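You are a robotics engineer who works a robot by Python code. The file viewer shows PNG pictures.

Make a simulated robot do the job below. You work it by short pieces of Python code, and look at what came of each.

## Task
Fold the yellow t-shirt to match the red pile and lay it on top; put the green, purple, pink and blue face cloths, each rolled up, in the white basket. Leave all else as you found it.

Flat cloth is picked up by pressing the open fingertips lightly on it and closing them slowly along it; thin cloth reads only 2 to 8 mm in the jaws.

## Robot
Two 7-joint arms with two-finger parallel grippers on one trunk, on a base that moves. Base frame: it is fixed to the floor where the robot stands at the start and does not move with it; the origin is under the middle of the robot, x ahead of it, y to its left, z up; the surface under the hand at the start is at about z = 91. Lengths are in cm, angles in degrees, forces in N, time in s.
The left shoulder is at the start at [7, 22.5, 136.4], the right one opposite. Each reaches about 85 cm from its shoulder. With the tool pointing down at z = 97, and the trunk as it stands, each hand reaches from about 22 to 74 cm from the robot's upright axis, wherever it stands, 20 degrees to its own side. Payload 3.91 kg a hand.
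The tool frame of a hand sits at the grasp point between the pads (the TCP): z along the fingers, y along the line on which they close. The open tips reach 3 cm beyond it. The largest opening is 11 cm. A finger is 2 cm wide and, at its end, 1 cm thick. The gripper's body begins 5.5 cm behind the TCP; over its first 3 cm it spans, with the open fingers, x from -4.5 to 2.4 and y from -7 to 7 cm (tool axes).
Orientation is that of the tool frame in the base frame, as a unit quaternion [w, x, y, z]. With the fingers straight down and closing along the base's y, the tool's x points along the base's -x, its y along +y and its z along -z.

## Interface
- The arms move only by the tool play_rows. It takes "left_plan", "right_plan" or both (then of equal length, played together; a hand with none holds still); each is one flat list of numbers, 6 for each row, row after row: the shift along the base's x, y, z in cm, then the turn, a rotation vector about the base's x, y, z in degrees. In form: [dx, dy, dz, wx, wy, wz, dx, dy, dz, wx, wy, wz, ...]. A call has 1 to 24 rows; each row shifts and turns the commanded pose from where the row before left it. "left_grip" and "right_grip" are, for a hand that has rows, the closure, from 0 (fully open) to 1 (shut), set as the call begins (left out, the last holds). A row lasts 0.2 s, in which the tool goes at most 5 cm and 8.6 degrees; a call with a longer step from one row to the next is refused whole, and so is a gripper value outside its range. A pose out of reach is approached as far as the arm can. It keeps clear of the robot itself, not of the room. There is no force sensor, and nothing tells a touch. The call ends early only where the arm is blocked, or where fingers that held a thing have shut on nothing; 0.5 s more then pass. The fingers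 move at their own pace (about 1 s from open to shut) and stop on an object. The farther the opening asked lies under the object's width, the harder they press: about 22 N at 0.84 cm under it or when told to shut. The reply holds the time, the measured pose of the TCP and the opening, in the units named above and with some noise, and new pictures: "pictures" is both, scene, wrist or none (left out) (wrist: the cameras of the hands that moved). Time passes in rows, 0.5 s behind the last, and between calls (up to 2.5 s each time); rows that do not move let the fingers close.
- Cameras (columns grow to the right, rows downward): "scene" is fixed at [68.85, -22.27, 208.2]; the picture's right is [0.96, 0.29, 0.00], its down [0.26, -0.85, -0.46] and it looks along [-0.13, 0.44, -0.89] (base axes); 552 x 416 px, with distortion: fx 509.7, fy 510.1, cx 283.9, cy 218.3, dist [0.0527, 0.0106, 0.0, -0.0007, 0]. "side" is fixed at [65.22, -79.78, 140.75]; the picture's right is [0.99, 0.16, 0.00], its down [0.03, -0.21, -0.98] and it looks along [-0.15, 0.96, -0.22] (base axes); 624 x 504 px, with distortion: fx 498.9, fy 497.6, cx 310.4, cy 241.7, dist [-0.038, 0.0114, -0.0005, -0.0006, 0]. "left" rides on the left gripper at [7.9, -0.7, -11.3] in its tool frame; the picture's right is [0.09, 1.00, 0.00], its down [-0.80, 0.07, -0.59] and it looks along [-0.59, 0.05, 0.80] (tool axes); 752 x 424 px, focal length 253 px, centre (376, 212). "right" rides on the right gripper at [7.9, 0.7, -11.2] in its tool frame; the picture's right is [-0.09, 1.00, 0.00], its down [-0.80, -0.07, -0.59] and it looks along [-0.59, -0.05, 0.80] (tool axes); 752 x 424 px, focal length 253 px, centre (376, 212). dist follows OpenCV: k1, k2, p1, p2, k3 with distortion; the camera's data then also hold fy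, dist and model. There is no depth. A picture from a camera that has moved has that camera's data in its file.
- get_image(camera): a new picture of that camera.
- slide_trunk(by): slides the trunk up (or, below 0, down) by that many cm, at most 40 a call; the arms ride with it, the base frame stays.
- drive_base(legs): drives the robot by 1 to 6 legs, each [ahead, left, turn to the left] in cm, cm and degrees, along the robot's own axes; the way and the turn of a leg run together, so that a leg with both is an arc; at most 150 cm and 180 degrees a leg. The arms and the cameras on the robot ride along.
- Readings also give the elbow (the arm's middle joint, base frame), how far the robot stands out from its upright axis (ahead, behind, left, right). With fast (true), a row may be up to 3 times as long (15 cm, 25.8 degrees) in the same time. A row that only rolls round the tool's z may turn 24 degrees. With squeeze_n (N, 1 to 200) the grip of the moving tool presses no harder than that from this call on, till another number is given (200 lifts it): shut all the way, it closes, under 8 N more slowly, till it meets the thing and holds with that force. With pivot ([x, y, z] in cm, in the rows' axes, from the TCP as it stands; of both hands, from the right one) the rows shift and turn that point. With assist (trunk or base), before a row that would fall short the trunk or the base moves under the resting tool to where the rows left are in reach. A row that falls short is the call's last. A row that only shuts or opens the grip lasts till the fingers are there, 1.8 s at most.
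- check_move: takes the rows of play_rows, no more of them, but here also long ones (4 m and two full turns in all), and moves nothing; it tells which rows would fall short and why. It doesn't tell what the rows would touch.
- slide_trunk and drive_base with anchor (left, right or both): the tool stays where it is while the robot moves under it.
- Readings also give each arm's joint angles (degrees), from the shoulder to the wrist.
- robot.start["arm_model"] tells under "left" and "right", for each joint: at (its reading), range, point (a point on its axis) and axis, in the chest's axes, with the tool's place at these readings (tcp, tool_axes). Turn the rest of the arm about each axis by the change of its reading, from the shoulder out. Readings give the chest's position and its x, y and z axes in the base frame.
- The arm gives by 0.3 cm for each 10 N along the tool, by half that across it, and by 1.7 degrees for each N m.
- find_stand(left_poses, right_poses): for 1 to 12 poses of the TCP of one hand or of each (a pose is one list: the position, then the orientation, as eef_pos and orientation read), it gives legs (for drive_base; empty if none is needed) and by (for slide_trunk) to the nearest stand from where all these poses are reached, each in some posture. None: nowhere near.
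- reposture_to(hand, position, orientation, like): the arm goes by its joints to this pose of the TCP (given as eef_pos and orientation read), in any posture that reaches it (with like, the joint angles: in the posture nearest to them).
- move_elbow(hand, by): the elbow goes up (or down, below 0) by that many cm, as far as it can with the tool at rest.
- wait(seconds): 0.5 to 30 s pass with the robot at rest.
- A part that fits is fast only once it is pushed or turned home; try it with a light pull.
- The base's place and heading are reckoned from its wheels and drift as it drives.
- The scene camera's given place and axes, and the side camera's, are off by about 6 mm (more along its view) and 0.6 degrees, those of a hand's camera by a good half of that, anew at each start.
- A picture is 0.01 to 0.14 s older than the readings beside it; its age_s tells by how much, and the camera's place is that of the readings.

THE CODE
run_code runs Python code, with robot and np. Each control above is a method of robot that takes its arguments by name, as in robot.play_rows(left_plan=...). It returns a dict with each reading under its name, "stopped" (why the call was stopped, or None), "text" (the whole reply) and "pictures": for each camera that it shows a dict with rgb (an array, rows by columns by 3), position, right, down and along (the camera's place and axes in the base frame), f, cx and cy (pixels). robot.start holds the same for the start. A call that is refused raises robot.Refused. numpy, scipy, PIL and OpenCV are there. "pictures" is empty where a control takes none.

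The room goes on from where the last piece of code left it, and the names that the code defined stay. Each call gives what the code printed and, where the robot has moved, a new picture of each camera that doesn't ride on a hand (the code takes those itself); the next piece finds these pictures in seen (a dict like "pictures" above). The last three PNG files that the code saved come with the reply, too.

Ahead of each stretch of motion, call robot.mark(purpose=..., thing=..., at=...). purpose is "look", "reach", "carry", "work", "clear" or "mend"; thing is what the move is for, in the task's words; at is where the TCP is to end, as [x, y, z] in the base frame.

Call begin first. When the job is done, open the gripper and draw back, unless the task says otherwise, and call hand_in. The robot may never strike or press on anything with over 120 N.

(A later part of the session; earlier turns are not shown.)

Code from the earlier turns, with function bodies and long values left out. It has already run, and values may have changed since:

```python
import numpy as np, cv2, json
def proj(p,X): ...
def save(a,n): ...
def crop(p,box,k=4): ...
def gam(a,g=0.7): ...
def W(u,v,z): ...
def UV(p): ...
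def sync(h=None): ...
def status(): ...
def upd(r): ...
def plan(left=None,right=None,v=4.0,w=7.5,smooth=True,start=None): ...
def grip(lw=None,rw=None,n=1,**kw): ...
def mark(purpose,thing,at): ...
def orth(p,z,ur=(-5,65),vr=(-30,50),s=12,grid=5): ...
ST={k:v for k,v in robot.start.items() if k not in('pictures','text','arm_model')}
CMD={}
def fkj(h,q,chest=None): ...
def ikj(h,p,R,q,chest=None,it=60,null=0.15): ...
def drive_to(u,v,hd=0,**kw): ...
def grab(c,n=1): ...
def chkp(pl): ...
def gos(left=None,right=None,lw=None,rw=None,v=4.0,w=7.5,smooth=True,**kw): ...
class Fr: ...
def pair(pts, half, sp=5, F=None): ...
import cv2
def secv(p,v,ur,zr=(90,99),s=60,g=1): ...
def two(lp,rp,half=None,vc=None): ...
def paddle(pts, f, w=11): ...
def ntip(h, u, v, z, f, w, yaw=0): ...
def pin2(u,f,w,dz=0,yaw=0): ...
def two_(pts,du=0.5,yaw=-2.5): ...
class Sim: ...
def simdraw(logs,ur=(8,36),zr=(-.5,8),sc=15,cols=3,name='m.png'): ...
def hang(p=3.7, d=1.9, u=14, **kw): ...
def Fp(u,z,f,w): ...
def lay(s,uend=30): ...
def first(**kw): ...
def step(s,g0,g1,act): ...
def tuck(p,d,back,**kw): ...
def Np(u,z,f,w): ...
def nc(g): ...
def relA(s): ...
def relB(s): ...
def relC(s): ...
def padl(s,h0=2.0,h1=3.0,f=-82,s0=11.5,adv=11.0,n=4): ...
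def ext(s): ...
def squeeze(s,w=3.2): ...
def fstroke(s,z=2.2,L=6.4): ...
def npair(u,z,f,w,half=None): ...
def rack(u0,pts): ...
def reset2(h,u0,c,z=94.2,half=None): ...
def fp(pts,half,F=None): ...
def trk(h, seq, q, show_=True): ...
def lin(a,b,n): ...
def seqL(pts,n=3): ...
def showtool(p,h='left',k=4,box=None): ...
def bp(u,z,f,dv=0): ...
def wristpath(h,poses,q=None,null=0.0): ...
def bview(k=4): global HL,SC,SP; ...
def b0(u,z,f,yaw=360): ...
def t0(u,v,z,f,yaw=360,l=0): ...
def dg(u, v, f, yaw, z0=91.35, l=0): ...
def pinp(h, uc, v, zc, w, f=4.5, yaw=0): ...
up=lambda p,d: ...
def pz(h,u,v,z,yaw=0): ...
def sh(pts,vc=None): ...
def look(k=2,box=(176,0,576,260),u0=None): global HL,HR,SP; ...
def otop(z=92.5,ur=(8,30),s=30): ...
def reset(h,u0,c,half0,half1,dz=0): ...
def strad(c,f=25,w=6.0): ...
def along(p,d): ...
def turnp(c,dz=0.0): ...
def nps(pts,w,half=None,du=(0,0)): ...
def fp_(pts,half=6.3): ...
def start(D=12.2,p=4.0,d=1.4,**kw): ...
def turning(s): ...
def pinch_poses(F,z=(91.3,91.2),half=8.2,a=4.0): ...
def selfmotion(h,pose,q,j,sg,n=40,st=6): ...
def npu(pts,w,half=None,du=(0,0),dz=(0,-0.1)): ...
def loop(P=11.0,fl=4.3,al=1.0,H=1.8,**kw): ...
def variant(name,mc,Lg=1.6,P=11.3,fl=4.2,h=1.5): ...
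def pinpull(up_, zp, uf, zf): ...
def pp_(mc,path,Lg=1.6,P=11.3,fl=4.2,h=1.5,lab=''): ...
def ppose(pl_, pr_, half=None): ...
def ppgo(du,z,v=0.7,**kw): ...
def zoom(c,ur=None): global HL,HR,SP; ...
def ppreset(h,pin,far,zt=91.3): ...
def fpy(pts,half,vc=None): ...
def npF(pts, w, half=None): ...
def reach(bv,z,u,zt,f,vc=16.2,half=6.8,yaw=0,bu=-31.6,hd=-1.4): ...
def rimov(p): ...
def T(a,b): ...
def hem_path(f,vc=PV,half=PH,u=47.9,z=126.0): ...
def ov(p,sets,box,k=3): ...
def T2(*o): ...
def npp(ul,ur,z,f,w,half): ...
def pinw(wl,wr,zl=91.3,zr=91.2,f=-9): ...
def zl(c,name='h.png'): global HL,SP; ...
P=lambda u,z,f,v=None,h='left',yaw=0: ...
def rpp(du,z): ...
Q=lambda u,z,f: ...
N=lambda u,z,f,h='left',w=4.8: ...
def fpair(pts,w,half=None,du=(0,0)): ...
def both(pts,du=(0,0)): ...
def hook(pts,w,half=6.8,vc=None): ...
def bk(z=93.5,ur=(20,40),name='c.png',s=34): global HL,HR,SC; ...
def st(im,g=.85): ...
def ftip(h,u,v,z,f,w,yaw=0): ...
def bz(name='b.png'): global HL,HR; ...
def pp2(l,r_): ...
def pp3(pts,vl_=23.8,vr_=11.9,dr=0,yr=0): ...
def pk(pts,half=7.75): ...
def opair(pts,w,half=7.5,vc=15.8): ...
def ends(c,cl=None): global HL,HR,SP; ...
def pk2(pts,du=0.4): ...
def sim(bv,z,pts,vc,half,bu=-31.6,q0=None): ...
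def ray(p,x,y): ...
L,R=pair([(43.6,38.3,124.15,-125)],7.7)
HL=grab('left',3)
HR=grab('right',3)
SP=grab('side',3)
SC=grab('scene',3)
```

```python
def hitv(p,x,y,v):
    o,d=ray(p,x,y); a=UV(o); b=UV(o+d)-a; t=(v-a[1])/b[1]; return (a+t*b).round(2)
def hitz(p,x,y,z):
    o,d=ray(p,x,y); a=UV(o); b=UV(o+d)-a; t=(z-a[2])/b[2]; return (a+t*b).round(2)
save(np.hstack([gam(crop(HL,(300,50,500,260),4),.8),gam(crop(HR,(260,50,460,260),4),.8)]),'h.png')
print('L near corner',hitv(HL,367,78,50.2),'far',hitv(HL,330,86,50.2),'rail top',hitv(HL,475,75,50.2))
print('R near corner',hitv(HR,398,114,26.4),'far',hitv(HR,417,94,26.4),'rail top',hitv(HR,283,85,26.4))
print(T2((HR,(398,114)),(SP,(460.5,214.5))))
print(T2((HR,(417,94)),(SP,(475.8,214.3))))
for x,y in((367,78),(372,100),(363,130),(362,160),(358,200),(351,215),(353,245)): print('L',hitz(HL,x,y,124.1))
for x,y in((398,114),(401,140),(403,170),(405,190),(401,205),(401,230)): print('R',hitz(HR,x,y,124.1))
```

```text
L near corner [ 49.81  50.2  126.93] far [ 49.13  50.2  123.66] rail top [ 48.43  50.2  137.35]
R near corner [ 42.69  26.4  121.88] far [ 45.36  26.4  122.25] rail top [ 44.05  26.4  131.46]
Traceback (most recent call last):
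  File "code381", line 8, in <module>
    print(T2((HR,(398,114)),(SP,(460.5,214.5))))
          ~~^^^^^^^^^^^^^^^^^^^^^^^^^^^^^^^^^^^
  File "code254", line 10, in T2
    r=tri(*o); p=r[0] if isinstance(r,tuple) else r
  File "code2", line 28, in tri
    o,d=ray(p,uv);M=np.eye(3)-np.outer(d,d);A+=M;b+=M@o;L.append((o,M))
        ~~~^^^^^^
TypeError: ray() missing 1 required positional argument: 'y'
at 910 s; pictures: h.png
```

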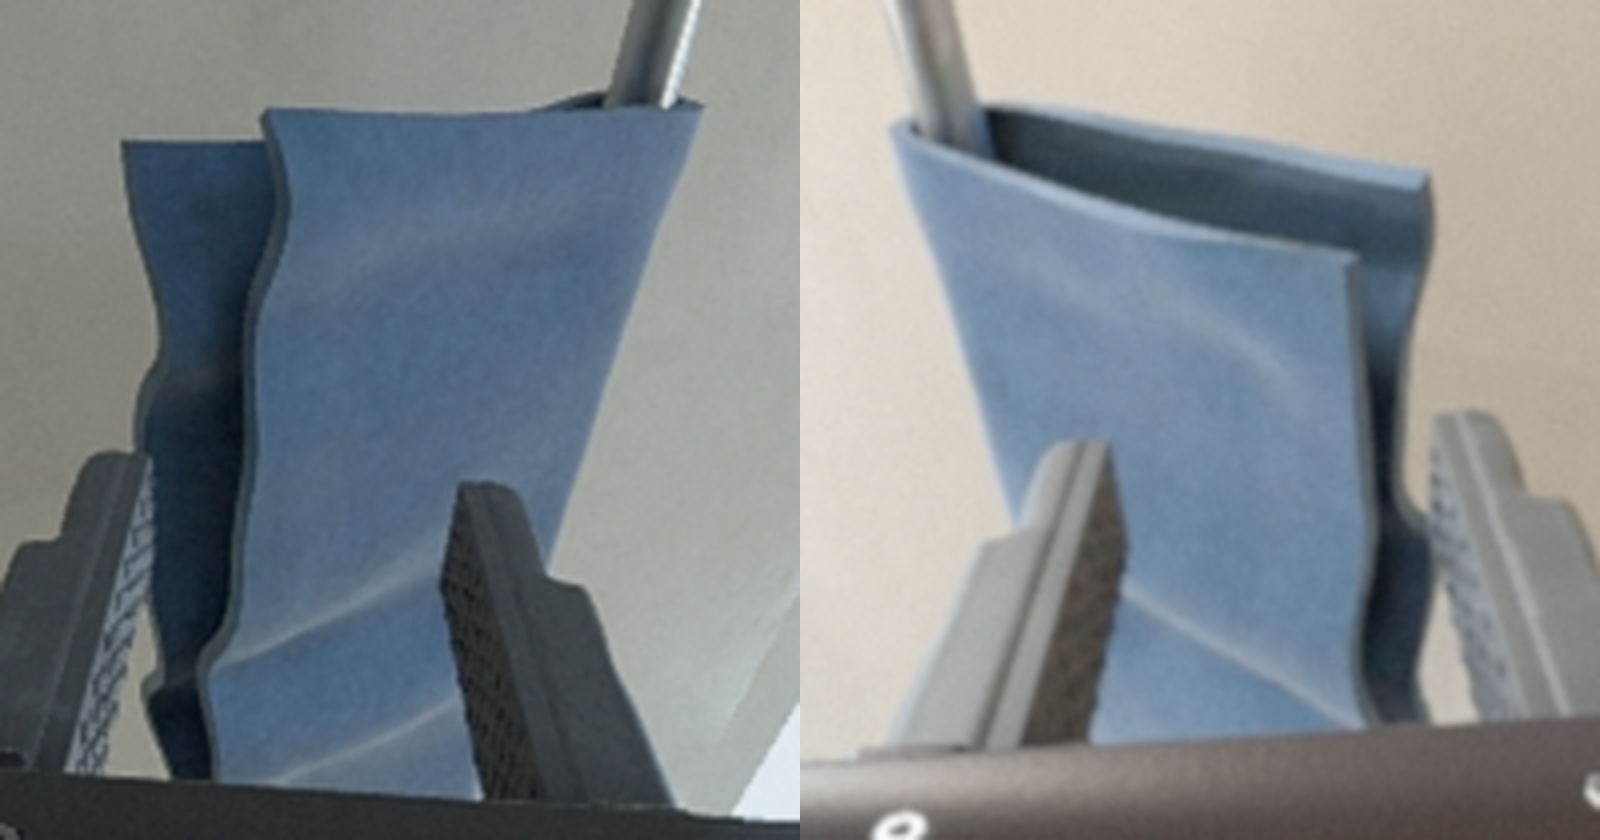

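```python
print({k:(v if k!='rgb' else None) for k,v in SP.items()})
def ray(p,uv,y=None):
    if y is not None: uv=(uv,y)
    fx=p['f']; fy=p.get('fy',fx); K=np.array([[fx,0,p['cx']],[0,fy,p['cy']],[0,0,1.]])
    dist=np.array(p['dist'],float) if p.get('dist') is not None else np.zeros(5)
    n=cv2.undistortPoints(np.array([[uv]],float),K,dist)[0,0]
    d=np.array(p['along'])+np.array(p['right'])*n[0]+np.array(p['down'])*n[1]
    return np.array(p['position'],float),d/np.linalg.norm(d)
# round trip test
for p in (SP,SC,HL):
    X=W(47,30,124); px=np.array(proj(p,np.array([X])))[0]; o,d=ray(p,px); print(np.linalg.norm(np.cross(X-o,d)))
print(T2((HR,(398,114)),(SP,(460.5,214.5))))
print(T2((HR,(417,94)),(SP,(475.8,214.3))))
print(T2((HR,(398,114)),(SC,(300+(1482-1040)/4,70+652/4))))
for x,y in((367,78),(372,100),(363,130),(362,160),(358,200),(351,215),(353,245)): print('L',hitz(HL,x,y,124.1))
for x,y in((398,114),(401,140),(403,170),(405,190),(401,205),(401,230)): print('R',hitz(HR,x,y,124.1))
print('far L',hitz(HL,331,86,124.1),'far R',hitz(HR,417,94,124.1))
```

```text
{'position': array([ 64.51071292, -79.37683741, 140.84641274]), 'right': array([ 0.98870153,  0.14958985, -0.00379086]), 'down': array([ 0.02940955, -0.21924706, -0.97520474]), 'along': array([-0.14668802,  0.96417371, -0.22115244]), 'f': 498.9, 'cx': 310.4, 'cy': 241.7, 'fy': 497.6, 'dist': array([-0.038 ,  0.0114, -0.0005, -0.0006,  0.    ]), 'model': 'radial', 'age_s': 0.062, 'rgb': None}
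0.003869565565505241
0.0031574119436678038
0.0014376074813229904
(array([ 46.63,  28.09, 124.17]), [0.17, 0.17])
(array([ 49.55,  27.77, 124.33]), [0.21, 0.21])
(array([ 46.49,  27.9 , 124.14]), [0.21, 0.21])
L [ 45.54  51.43 124.1 ]
L [ 45.02  50.58 124.1 ]
L [ 45.6  48.6 124.1]
L [ 45.67  46.47 124.1 ]
L [ 45.73  42.97 124.1 ]
L [ 46.56  40.91 124.1 ]
L [ 46.16  37.44 124.1 ]
R [ 46.47  28.01 124.1 ]
R [ 46.53  29.87 124.1 ]
R [ 46.72  32.31 124.1 ]
R [ 46.95  34.3  124.1 ]
R [ 46.47  35.66 124.1 ]
R [ 46.24  38.38 124.1 ]
far L [ 49.78  49.92 124.1 ] far R [ 49.    27.75 124.1 ]
at 910 s; pictures: none, as the robot has not moved
```

```python
L,R=pair([(45.84,39.7,125.5,-125),(47.23,39.7,127.13,-125)],7.7)
gos(L,R,v=1.2,w=6); status()
HL=grab('left',3); HR=grab('right',3); SP=grab('side',3)
save(np.hstack([gam(crop(HL,(280,50,480,260),3),.8),gam(crop(HR,(280,50,480,260),3),.8),gam(crop(SP,(410,140,500,245),6),.8)]),'h.png')
```

```text
left tip uvz [ 47.31  47.29 127.01] w 4.75 err [ 0.09 -0.1  -0.13] 0.2 q [91.7, 19.9, -128.8, 62.6, 66.2, -43.9, -12.3] elb [34.2, 58.4, 125.7]
right tip uvz [ 47.28  32.   127.04] w 4.77 err [ 0.05  0.02 -0.09] 0.3 q [91.6, 10.3, -130.1, 57.2, 63.4, -50.2, -11.2] elb [39.6, 1.1, 125.7]
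t 911.9 chest [1.65, 24.68, 126.09] base [1.25, 24.66, 4.3]
at 912 s; pictures: scene, side, h.png
```

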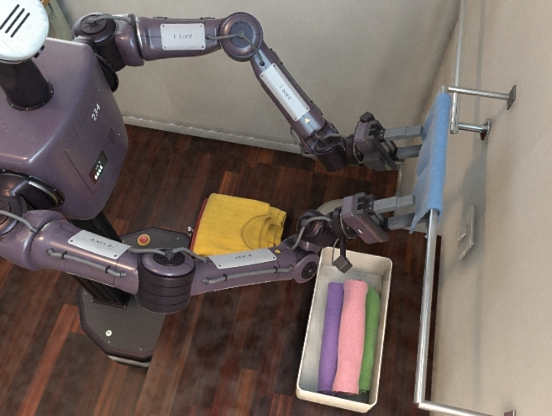

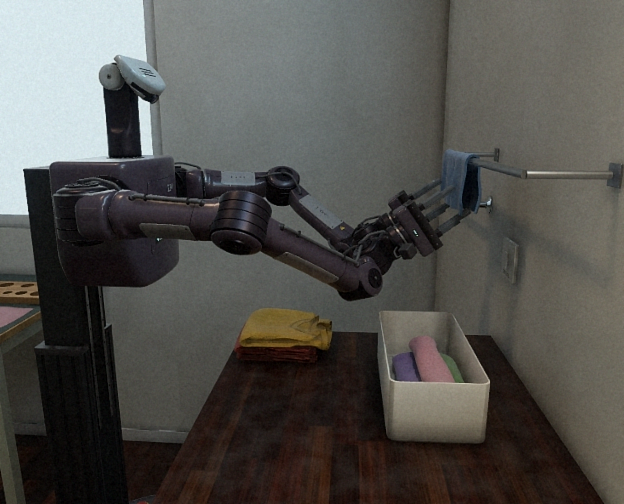

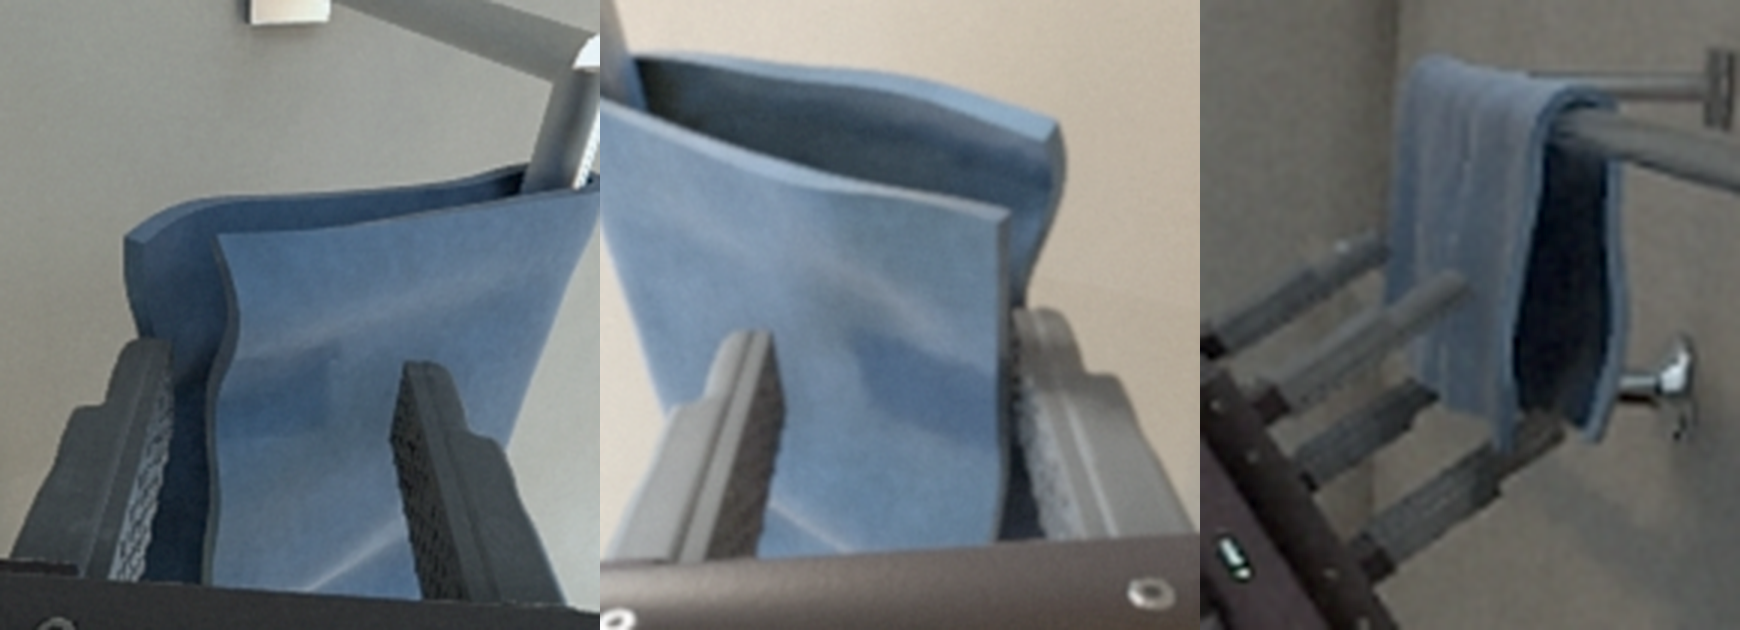

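```python
L,R=pair([(47.63,39.7,126.56,-125)],7.7)
gos(L,R,lw=0,rw=0,v=0.12,w=6,squeeze_n=7); status()
if max(ST['left_gripper_width'],ST['right_gripper_width'])>0.7: grip(0,0); status()
HL=grab('left',3); HR=grab('right',3); SP=grab('side',3)
save(np.hstack([gam(crop(HL,(280,50,480,260),3),.8),gam(crop(HR,(280,50,480,260),3),.8),gam(crop(SP,(410,140,500,245),6),.8)]),'h.png')
```

```text
left tip uvz [ 47.7   47.36 126.42] w 0.36 err [ 0.08 -0.03 -0.14] 0.3 q [87.7, 20.5, -122.6, 60.9, 65.5, -39.3, -15.1] elb [34.1, 58.6, 123.9]
right tip uvz [ 47.7   32.03 126.46] w 0.34 err [ 0.07  0.04 -0.1 ] 0.3 q [87.5, 10.5, -124.1, 54.7, 63.5, -45.1, -14.7] elb [39.5, 1.1, 123.7]
t 916.8 chest [1.66, 24.67, 126.09] base [1.25, 24.66, 4.3]
at 917 s; pictures: scene, side, h.png
```

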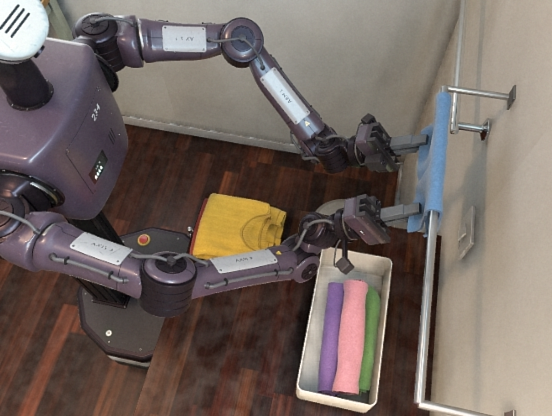

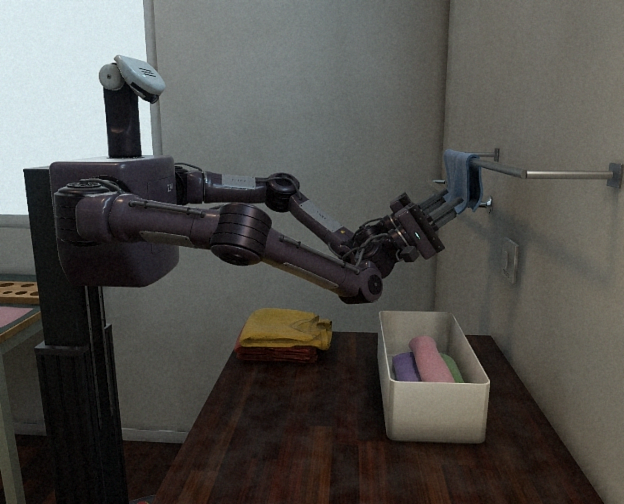

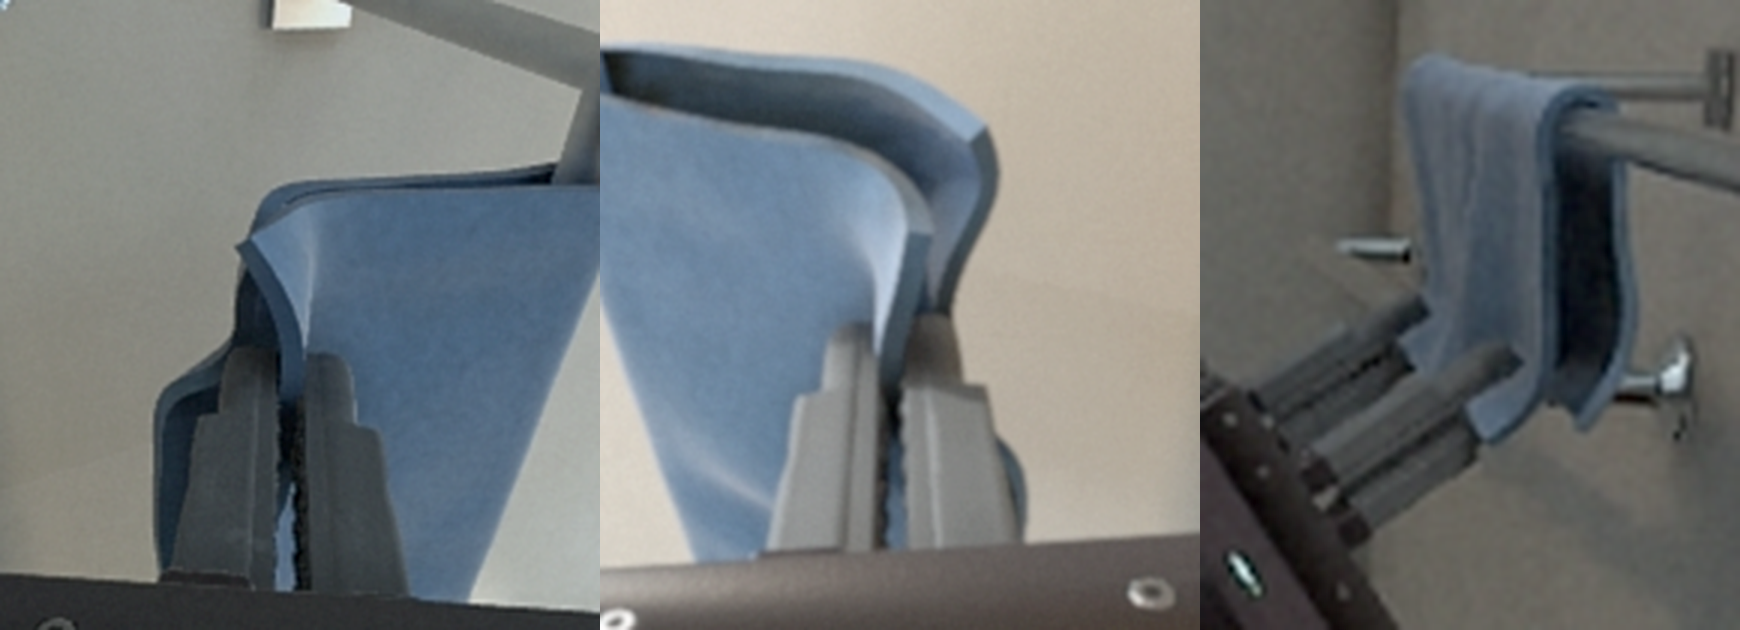

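```python
mark('carry','blue face cloth',W(28,39.7,128))
L,R=pair([(44,39.7,127.3,-118),(38,39.7,129.8,-103),(32,39.7,130.3,-88),(28,39.7,129,-78)],7.7)
gos(L,R,v=2.5,w=5.5,squeeze_n=14); status()
```

```text
left tip uvz [ 28.    47.31 128.92] w 0.32 err [ 0.   -0.09 -0.09] 0.2 q [89.0, 43.1, -59.1, 123.2, -81.0, -57.3, 56.2] elb [27.8, 68.5, 126.7]
right tip uvz [ 27.98  32.05 128.94] w 0.32 err [-0.02  0.04 -0.06] 0.3 q [49.9, 17.6, -33.8, 122.6, -26.3, -86.0, -26.4] elb [33.4, -3.6, 108.8]
t 920.3 chest [1.42, 24.68, 126.09] base [1.25, 24.66, 4.3]
at 921 s; pictures: scene, side
```

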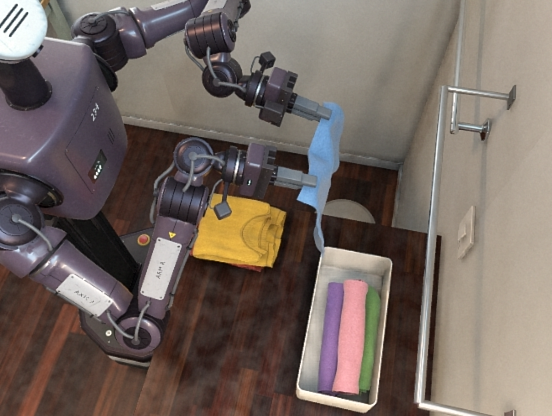

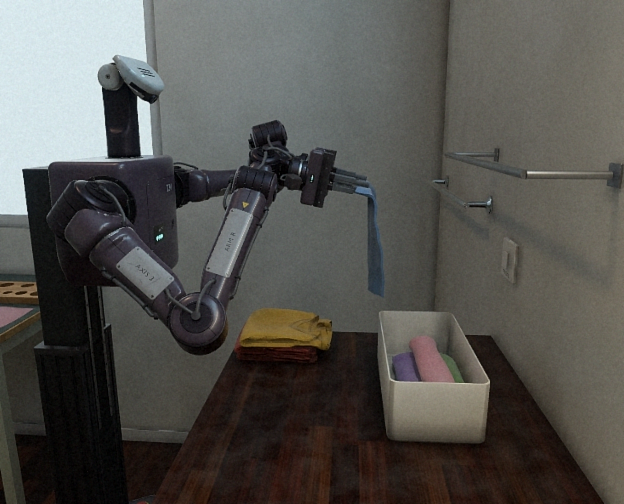

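```python
mark('carry','blue face cloth',W(5.3,6.5,92.6))
upd(robot.slide_trunk(by=10.4)); sync(); status()
r=upd(robot.move_elbow(hand='right',by=17)); sync(); status()
drive_to(-39.6,6.5,0); status()
```

```text
left tip uvz [ 28.03  47.32 139.29] w 0.32 err [0. 0. 0.] 0.0 q [89.1, 43.1, -59.0, 123.2, -81.4, -57.2, 56.5] elb [27.8, 68.5, 137.1]
right tip uvz [ 28.13  32.09 139.24] w 0.32 err [0. 0. 0.] 0.0 q [50.1, 17.1, -33.0, 122.3, -30.1, -86.0, -23.4] elb [33.4, -3.3, 119.1]
t 922.8 chest [1.51, 24.68, 136.45] base [1.25, 24.66, 4.3]
left tip uvz [ 28.05  47.31 139.32] w 0.32 err [0. 0. 0.] 0.0 q [89.0, 43.1, -59.0, 123.2, -81.2, -57.3, 56.4] elb [27.8, 68.5, 137.2]
right tip uvz [ 28.13  32.03 139.31] w 0.32 err [0. 0. 0.] 0.0 q [59.3, 21.1, -57.5, 120.4, 54.3, -86.9, -85.0] elb [35.4, -4.7, 122.9]
t 925.7 chest [1.5, 24.69, 136.51] base [1.25, 24.66, 4.3]
leg [-8.47, -30.03, 0.2]
left tip uvz [ 19.18  17.08 139.37] w 0.32 err [0. 0. 0.] 0.0 q [89.1, 43.0, -59.0, 123.2, -81.3, -57.3, 56.4] elb [21.6, 37.9, 137.2]
right tip uvz [ 19.17   1.81 139.34] w 0.32 err [0. 0. 0.] 0.0 q [59.3, 21.1, -57.4, 120.4, 54.3, -86.9, -85.1] elb [28.7, -35.2, 122.9]
t 928.7 chest [-5.05, -5.79, 136.52] base [-5.6, -5.66, 4.0]
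at 929 s; pictures: scene, side
```

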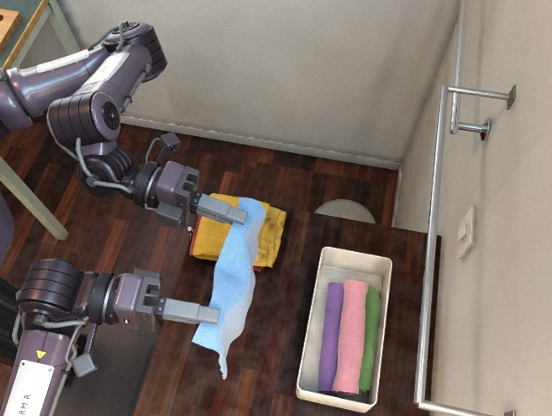

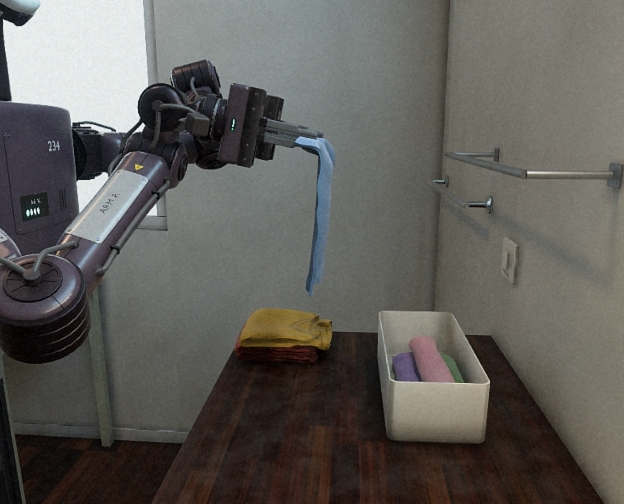

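```python
print([ (j['range']) for j in robot.start['arm_model']['right']['joints']] if 'joints' in robot.start['arm_model']['right'] else robot.start['arm_model']['right'].keys())
def simpath(L,R,v=3,w=4,null=0.0,every=2):
    pl=plan(L,R,v,w,True)
    for h in ('left','right'):
        q=np.array(ST[h+'_joint angles'],float); out=[]
        for i,ps in enumerate(pl[h]):
            q,e=ikj(h,ps[0],ps[1],q,it=40,null=null)
            p,Rr,P_,ax=fkj(h,q)
            if i%every==0 or i==len(pl[h])-1: out.append('%d e%.1f q%s elb%s'%(i,e,np.round(q).astype(int).tolist(),np.round(UV(P_[3])).astype(int).tolist()))
        print(h); print('\n'.join(out))
    return pl
VC=6.5
lay=[(24,VC+1.5,128,-80),(26.5,VC,120,-76),(27.3,VC,115.8,-70),(26.3,VC,113.4,-68),(22.8,VC,110.6,-67),(18,VC,105.2,-65),(12.6,VC,99.3,-62),(9,VC,95.2,-60),(7,VC,92.8,-58),(5,VC,92.6,-52)]
L,R=pair(lay,7.7)
pl=simpath(L,R)
print(chkp(pl))
```

```text
dict_keys(['at', 'range', 'point', 'axis', 'slides', 'tcp', 'tool_axes'])
left
0 e0.0 q[86, 45, -60, 123, -74, -59, 50] elb[-10, 49, 136]
2 e0.0 q[83, 50, -73, 122, -42, -63, 29] elb[-12, 50, 135]
4 e0.0 q[88, 49, -94, 118, -11, -64, 13] elb[-12, 50, 136]
6 e0.0 q[88, 44, -103, 112, -2, -62, 11] elb[-10, 48, 135]
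8 e0.0 q[83, 41, -101, 106, -6, -58, 14] elb[-9, 47, 133]
10 e0.0 q[80, 42, -104, 107, -5, -60, 15] elb[-9, 47, 132]
12 e0.0 q[81, 42, -114, 112, 7, -63, 12] elb[-10, 47, 132]
14 e0.0 q[82, 38, -127, 113, 20, -66, 9] elb[-8, 46, 132]
16 e0.0 q[83, 32, -138, 113, 32, -70, 9] elb[-7, 43, 132]
18 e0.0 q[79, 25, -146, 110, 45, -72, 6] elb[-6, 41, 130]
20 e0.0 q[72, 30, -140, 112, 41, -70, 2] elb[-8, 43, 127]
21 e0.0 q[71, 33, -137, 114, 37, -70, 3] elb[-9, 44, 127]
right
0 e0.0 q[55, 20, -56, 119, 54, -83, -87] elb[-9, -25, 121]
2 e0.0 q[40, 16, -48, 117, 48, -69, -90] elb[-13, -23, 115]
4 e0.0 q[30, 14, -42, 114, 37, -58, -85] elb[-17, -22, 112]
6 e0.0 q[24, 14, -38, 110, 29, -52, -80] elb[-20, -22, 110]
8 e0.0 q[22, 13, -35, 104, 22, -51, -76] elb[-21, -22, 110]
10 e0.0 q[17, 14, -37, 106, 24, -51, -76] elb[-23, -22, 109]
12 e0.0 q[11, 18, -41, 110, 30, -48, -77] elb[-27, -24, 108]
14 e0.0 q[5, 21, -44, 111, 35, -44, -77] elb[-30, -25, 108]
16 e0.0 q[-1, 23, -47, 112, 38, -40, -77] elb[-33, -26, 108]
18 e0.0 q[-6, 24, -50, 110, 41, -35, -76] elb[-35, -27, 109]
20 e0.0 q[-9, 25, -50, 112, 41, -39, -76] elb[-37, -27, 109]
21 e0.0 q[-10, 25, -50, 113, 41, -42, -76] elb[-37, -27, 109]
True
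at 932 s; pictures: scene, side
```

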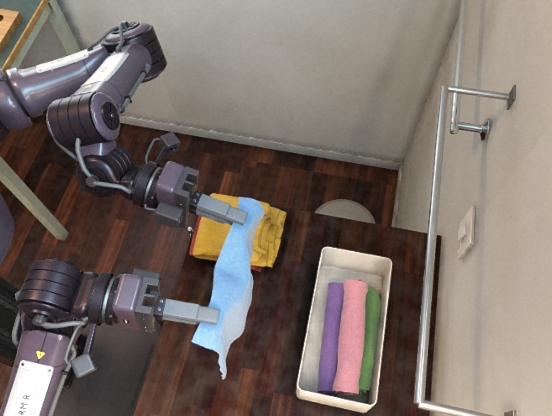

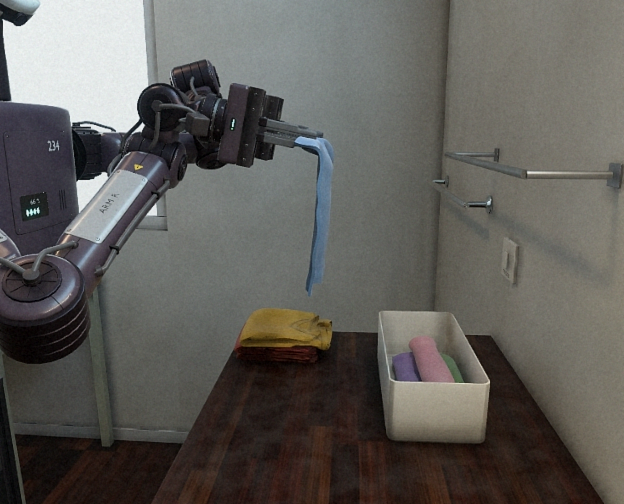

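```python
L,R=pair(lay[:2],7.65)
gos(L,R,v=3,w=4); status()
SP=grab('side',2)
save(secv(SP,VC-12,(10,40),(90,124),22),'a.png')
```

```text
left tip uvz [ 26.58  14.23 119.91] w 0.32 err [ 0.07  0.09 -0.09] 0.3 q [89.0, 42.2, -106.4, 109.7, -1.1, -61.5, 13.5] elb [22.0, 37.5, 135.6]
right tip uvz [ 26.46  -1.07 119.92] w 0.32 err [-0.05  0.09 -0.08] 0.2 q [23.8, 16.0, -38.6, 108.3, 27.6, -50.6, -77.1] elb [16.6, -33.9, 110.5]
t 934.5 chest [-5.0, -5.7, 136.54] base [-5.6, -5.65, 4.0]
at 935 s; pictures: scene, side, a.png
```

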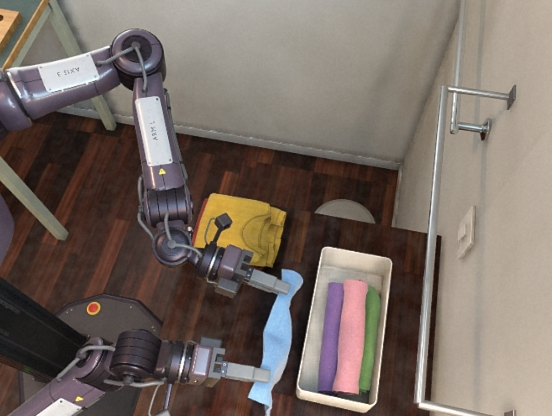

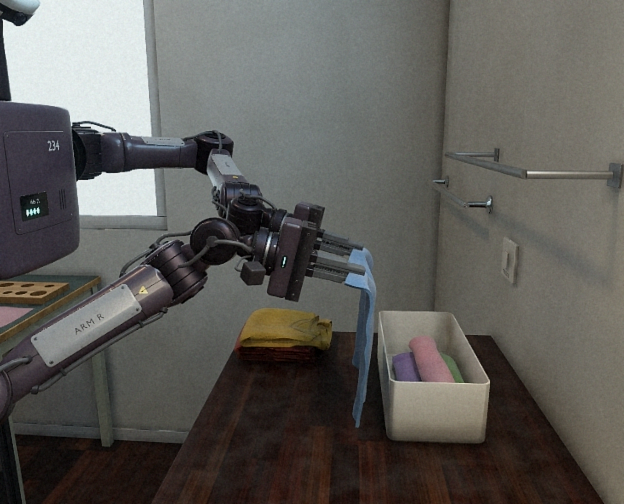

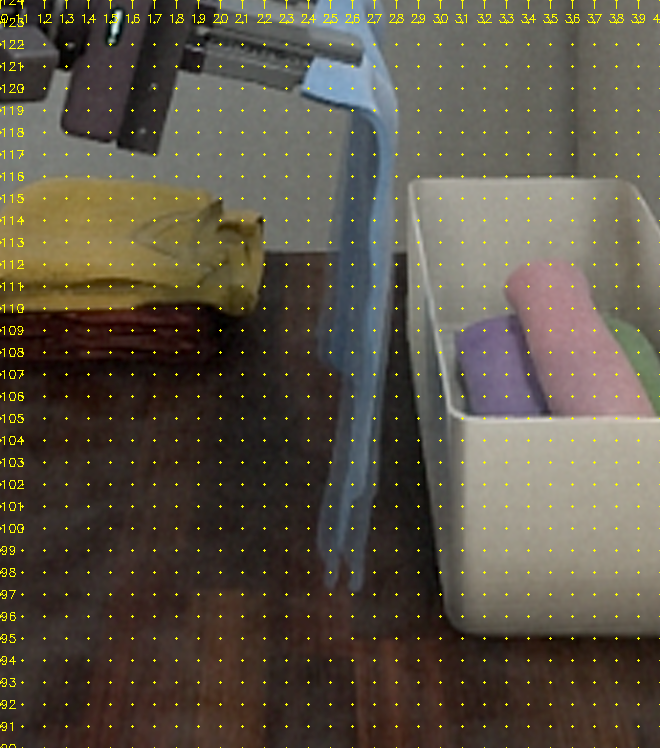

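```python
r=upd(robot.move_elbow(hand='right',by=22)); c0=dict(CMD); status()
S8=-7.4
lay2=[(u+S8,VC,z,f) for u,z,f in [(36.3,116,-70),(35.3,113.6,-68),(31.5,110.8,-67),(26.5,105.2,-65),(21,99.3,-62),(17.3,95.2,-60),(15.3,92.8,-58),(13.3,92.6,-52)]]
L,R=pair(lay2,7.7)
pl=simpath(L,R,v=2.5,w=4,every=3)
```

```text
left tip uvz [ 26.62  14.21 119.96] w 0.32 err [ 0.11  0.07 -0.04] 0.3 q [89.0, 42.3, -106.5, 109.7, -1.0, -61.5, 13.5] elb [22.0, 37.5, 135.7]
right tip uvz [ 26.43  -1.08 119.94] w 0.32 err [-0.08  0.07 -0.05] 0.2 q [80.3, 42.6, -98.0, 109.4, 3.9, -61.2, 2.1] elb [27.3, -45.0, 132.4]
t 939.5 chest [-4.96, -5.75, 136.6] base [-5.6, -5.65, 4.0]
left
0 e0.0 q[88, 41, -105, 107, -3, -60, 14] elb[-9, 47, 135]
3 e0.0 q[82, 40, -103, 103, -8, -57, 18] elb[-9, 47, 133]
6 e0.0 q[82, 40, -115, 110, 5, -62, 15] elb[-9, 47, 132]
9 e0.0 q[83, 36, -130, 112, 20, -67, 12] elb[-8, 45, 132]
12 e0.0 q[82, 27, -143, 111, 33, -71, 13] elb[-6, 42, 131]
15 e0.0 q[74, 30, -140, 112, 34, -70, 9] elb[-8, 43, 128]
16 e0.0 q[73, 33, -136, 113, 30, -69, 9] elb[-8, 44, 127]
right
0 e0.0 q[79, 41, -96, 106, 1, -59, 3] elb[-10, -35, 132]
3 e0.0 q[73, 40, -94, 103, -4, -57, 7] elb[-10, -34, 129]
6 e0.0 q[73, 42, -107, 109, 10, -61, 3] elb[-11, -35, 129]
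9 e0.0 q[75, 38, -122, 111, 27, -64, -1] elb[-10, -33, 129]
12 e0.0 q[74, 32, -136, 109, 43, -67, -3] elb[-8, -31, 128]
15 e0.0 q[69, 33, -135, 111, 39, -68, -1] elb[-10, -31, 126]
16 e0.0 q[67, 35, -131, 113, 35, -67, -1] elb[-10, -32, 126]
at 940 s; pictures: scene, side
```

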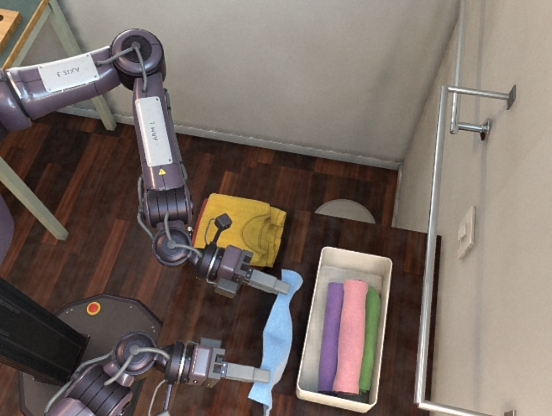

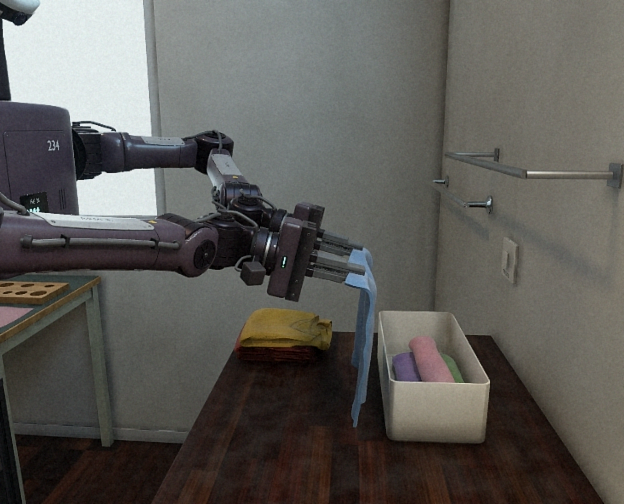

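```python
gos(L,R,v=2.5,w=4); status()
HL=grab('left',2); HR=grab('right',2); SP=grab('side',2); SC=grab('scene',2)
save(np.hstack([gam(orth(SC,91.4,(-5,35),(-10,28),20,2),.8),gam(orth(SP,91.4,(-5,35),(-10,28),20,2),.7)]),'a.png')
save(np.hstack([gam(crop(HL,(176,0,576,260),2),.8),gam(crop(HR,(176,0,576,260),2),.8)]),'h.png')
```

```text
left tip uvz [ 6.   14.36 92.62] w 0.32 err [0.09 0.16 0.02] 0.2 q [75.6, 31.6, -138.4, 113.9, 25.7, -70.4, 15.2] elb [23.8, 33.4, 128.6]
right tip uvz [ 5.89 -1.15 92.54] w 0.32 err [-0.02  0.05 -0.07] 0.1 q [61.9, 36.9, -126.9, 112.3, 40.8, -65.9, -10.2] elb [25.5, -43.0, 123.8]
t 944.6 chest [-5.08, -5.77, 136.57] base [-5.6, -5.65, 4.0]
at 945 s; pictures: scene, side, a.png, h.png
```

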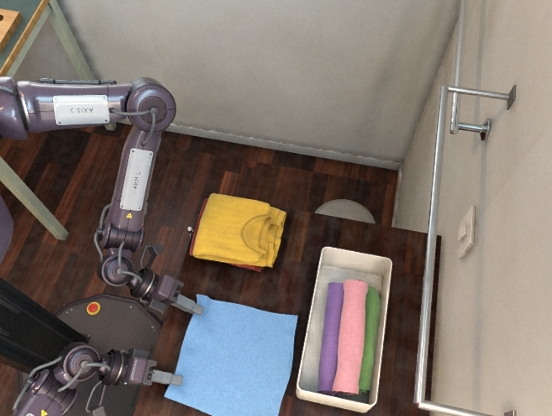

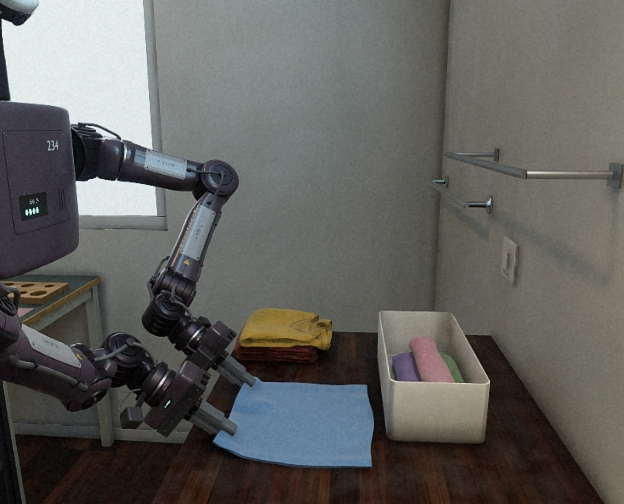

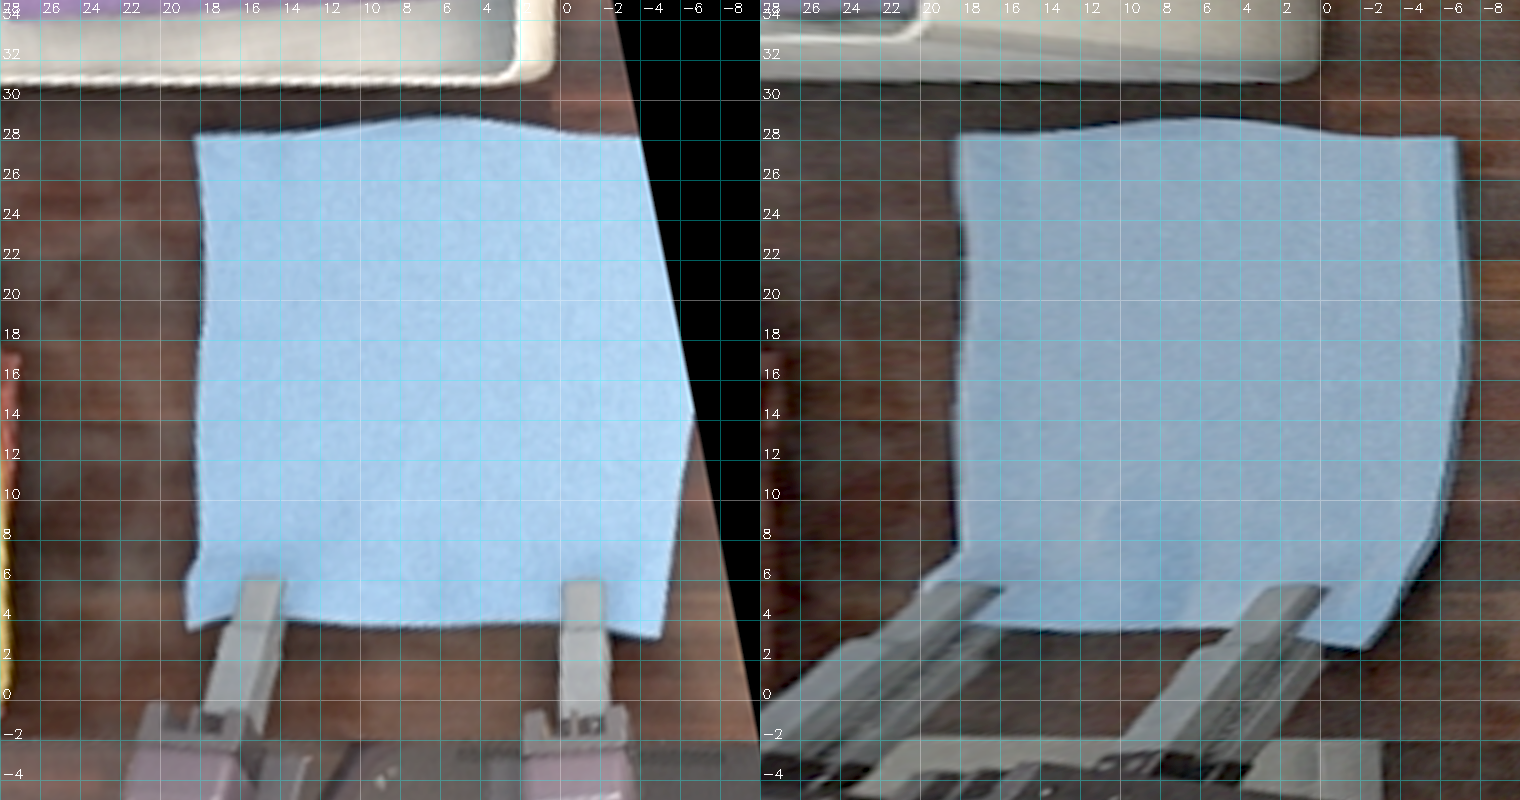

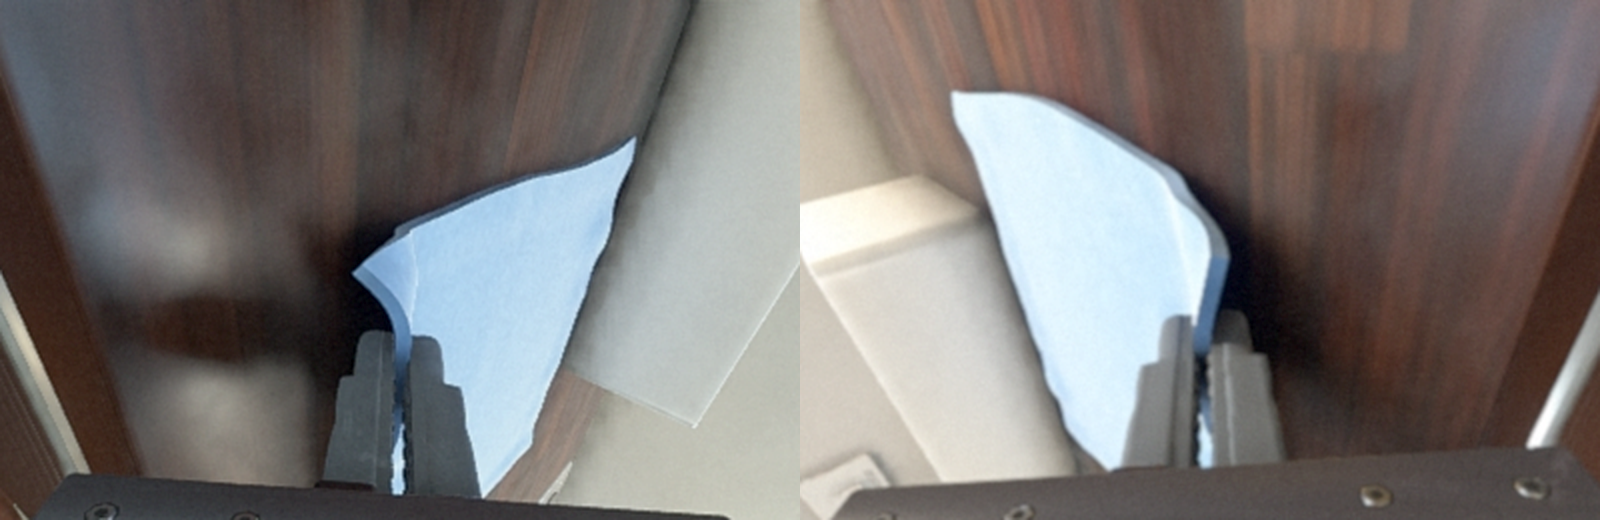

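```python
VC=6.2; HALF=7.7
a,b=npp(5.1,5.1,91.75,-52,3.0,7.7)
L=[a];R=[b]
for u,z,f in [(3.2,91.8,-52),(1.4,92.2,-51)]:
    a,b=npp(u,u,z,f,3.0,7.7); L.append(a);R.append(b)
L2,R2=pair([(3.6,VC,96.2,-42),(6.2,VC,97.6,-22),(7.3,VC,95.5,-0.5)],8.2)
pl=simpath(L+L2,R+R2,v=2.5,w=5,every=3)
```

```text
left
0 e0.0 q[75, 34, -134, 114, 22, -70, 15] elb[-8, 44, 128]
3 e0.0 q[62, 46, -114, 123, 6, -70, 11] elb[-13, 49, 126]
6 e0.0 q[22, 33, -44, 117, -70, -69, 32] elb[-22, 44, 113]
9 e0.0 q[56, 34, -70, 106, -83, -40, 60] elb[-11, 44, 123]
12 e0.0 q[66, 30, -79, 91, -83, -21, 57] elb[-8, 42, 126]
13 e0.0 q[67, 29, -80, 88, -83, -18, 56] elb[-8, 41, 126]
right
0 e0.0 q[61, 39, -123, 113, 36, -65, -9] elb[-13, -34, 124]
3 e0.0 q[52, 48, -106, 123, 17, -68, -6] elb[-17, -37, 123]
6 e0.0 q[11, 28, -33, 118, -63, -74, 14] elb[-26, -29, 110]
9 e0.0 q[5, -20, 5, 106, -80, -103, -20] elb[-29, -6, 108]
12 e0.0 q[11, -22, 7, 96, -57, -111, -40] elb[-26, -5, 110]
13 e0.0 q[12, -22, 8, 94, -54, -112, -42] elb[-25, -5, 110]
at 945 s; pictures: none, as the robot has not moved
```

```python
def simend(L,R,v=2.5,w=5):
    pl=plan(L,R,v,w,True); o=[]
    for h in ('left','right'):
        q=np.array(ST[h+'_joint angles'],float); mz=999; m6=0
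        for i,ps in enumerate(pl[h]):
            q,e=ikj(h,ps[0],ps[1],q,it=40,null=0.0)
            p,Rr,P_,ax=fkj(h,q); mz=min(mz,P_[3][2]); m6=min(m6,q[5])
        o.append('%s n%d q%s minelb %.0f minJ6 %.0f'%(h[0],len(pl[h]),np.round(q).astype(int).tolist(),mz,m6))
    return o
for cand in ([(3.8,96.5,-52),(10,98.5,-50),(13,98.5,-35),(11,97.5,-15),(7.3,95.5,-.5)],
             [(3.8,96.5,-52),(11,98.5,-50),(16,98.5,-40),(15,98.5,-22),(7.3,95.5,-.5)],
             [(3.8,96.5,-52),(8,100,-50),(12,102,-35),(10,100,-15),(7.3,95.5,-.5)],
             [(3.8,96.5,-52),(9,97.5,-48),(10,97.5,-30),(7.3,95.5,-.5)]):
    L2,R2=pair([(u,VC,z,f) for u,z,f in cand],8.2)
    print(cand); print(simend(L+L2,R+R2))
```

```text
[(3.8, 96.5, -52), (10, 98.5, -50), (13, 98.5, -35), (11, 97.5, -15), (7.3, 95.5, -0.5)]
['l n17 q[67, 29, -80, 88, -83, -18, 56] minelb 119 minJ6 -75', 'r n17 q[67, 28, -80, 87, -83, -18, 55] minelb 114 minJ6 -70']
[(3.8, 96.5, -52), (11, 98.5, -50), (16, 98.5, -40), (15, 98.5, -22), (7.3, 95.5, -0.5)]
['l n18 q[67, 29, -80, 88, -83, -18, 56] minelb 120 minJ6 -75', 'r n18 q[67, 28, -80, 87, -83, -18, 55] minelb 116 minJ6 -70']
[(3.8, 96.5, -52), (8, 100, -50), (12, 102, -35), (10, 100, -15), (7.3, 95.5, -0.5)]
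['l n17 q[67, 29, -80, 88, -83, -18, 56] minelb 115 minJ6 -75', 'r n17 q[12, -22, 8, 94, -54, -112, -42] minelb 108 minJ6 -112']
[(3.8, 96.5, -52), (9, 97.5, -48), (10, 97.5, -30), (7.3, 95.5, -0.5)]
['l n16 q[67, 29, -80, 88, -83, -18, 56] minelb 117 minJ6 -75', 'r n16 q[67, 28, -80, 87, -83, -18, 55] minelb 113 minJ6 -70']
at 945 s; pictures: none, as the robot has not moved
```

```python
mark('reach','blue face cloth',W(7.3,VC,91.3))
a,b=npp(5.1,5.1,91.75,-52,3.0,7.7)
gos([a],[b],lw=3.0,rw=3.0,v=0.5,w=5,squeeze_n=200)
L=[];R=[]
for u,z,f in [(3.2,91.8,-52),(1.5,92.2,-52)]:
    a,b=npp(u,u,z,f,3.0,7.7); L.append(a);R.append(b)
L2,R2=pair([(u,VC,z,f) for u,z,f in [(3.8,96.8,-52),(10,98.5,-50),(13,98.5,-35),(11,97.5,-15),(7.3,95.0,-.5)]],8.2)
gos(L+L2,R+R2,v=2.5,w=5); status()
HL=grab('left',2); HR=grab('right',2); SP=grab('side',2); SC=grab('scene',2)
save(np.hstack([gam(orth(HL,91.4,(-3,31),(4,22),24,2),.8),gam(orth(HR,91.4,(-3,31),(-10,8),24,2),.8),gam(orth(SP,91.4,(-3,31),(-10,22),24,2),.7)]),'a.png')
```

```text
left tip uvz [ 7.32 14.52 95.03] w 3.02 err [0.02 0.11 0.03] 0.3 q [67.0, 28.9, -80.7, 88.6, -82.6, -17.8, 56.7] elb [24.1, 31.6, 126.2]
right tip uvz [ 7.25 -1.94 94.99] w 3.02 err [-0.07  0.05 -0.01] 0.4 q [65.0, 28.7, -77.9, 88.3, -83.8, -19.7, 55.0] elb [28.7, -38.7, 125.4]
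t 949.7 chest [-4.93, -5.74, 136.5] base [-5.6, -5.65, 4.0]
at 950 s; pictures: scene, side, a.png
```

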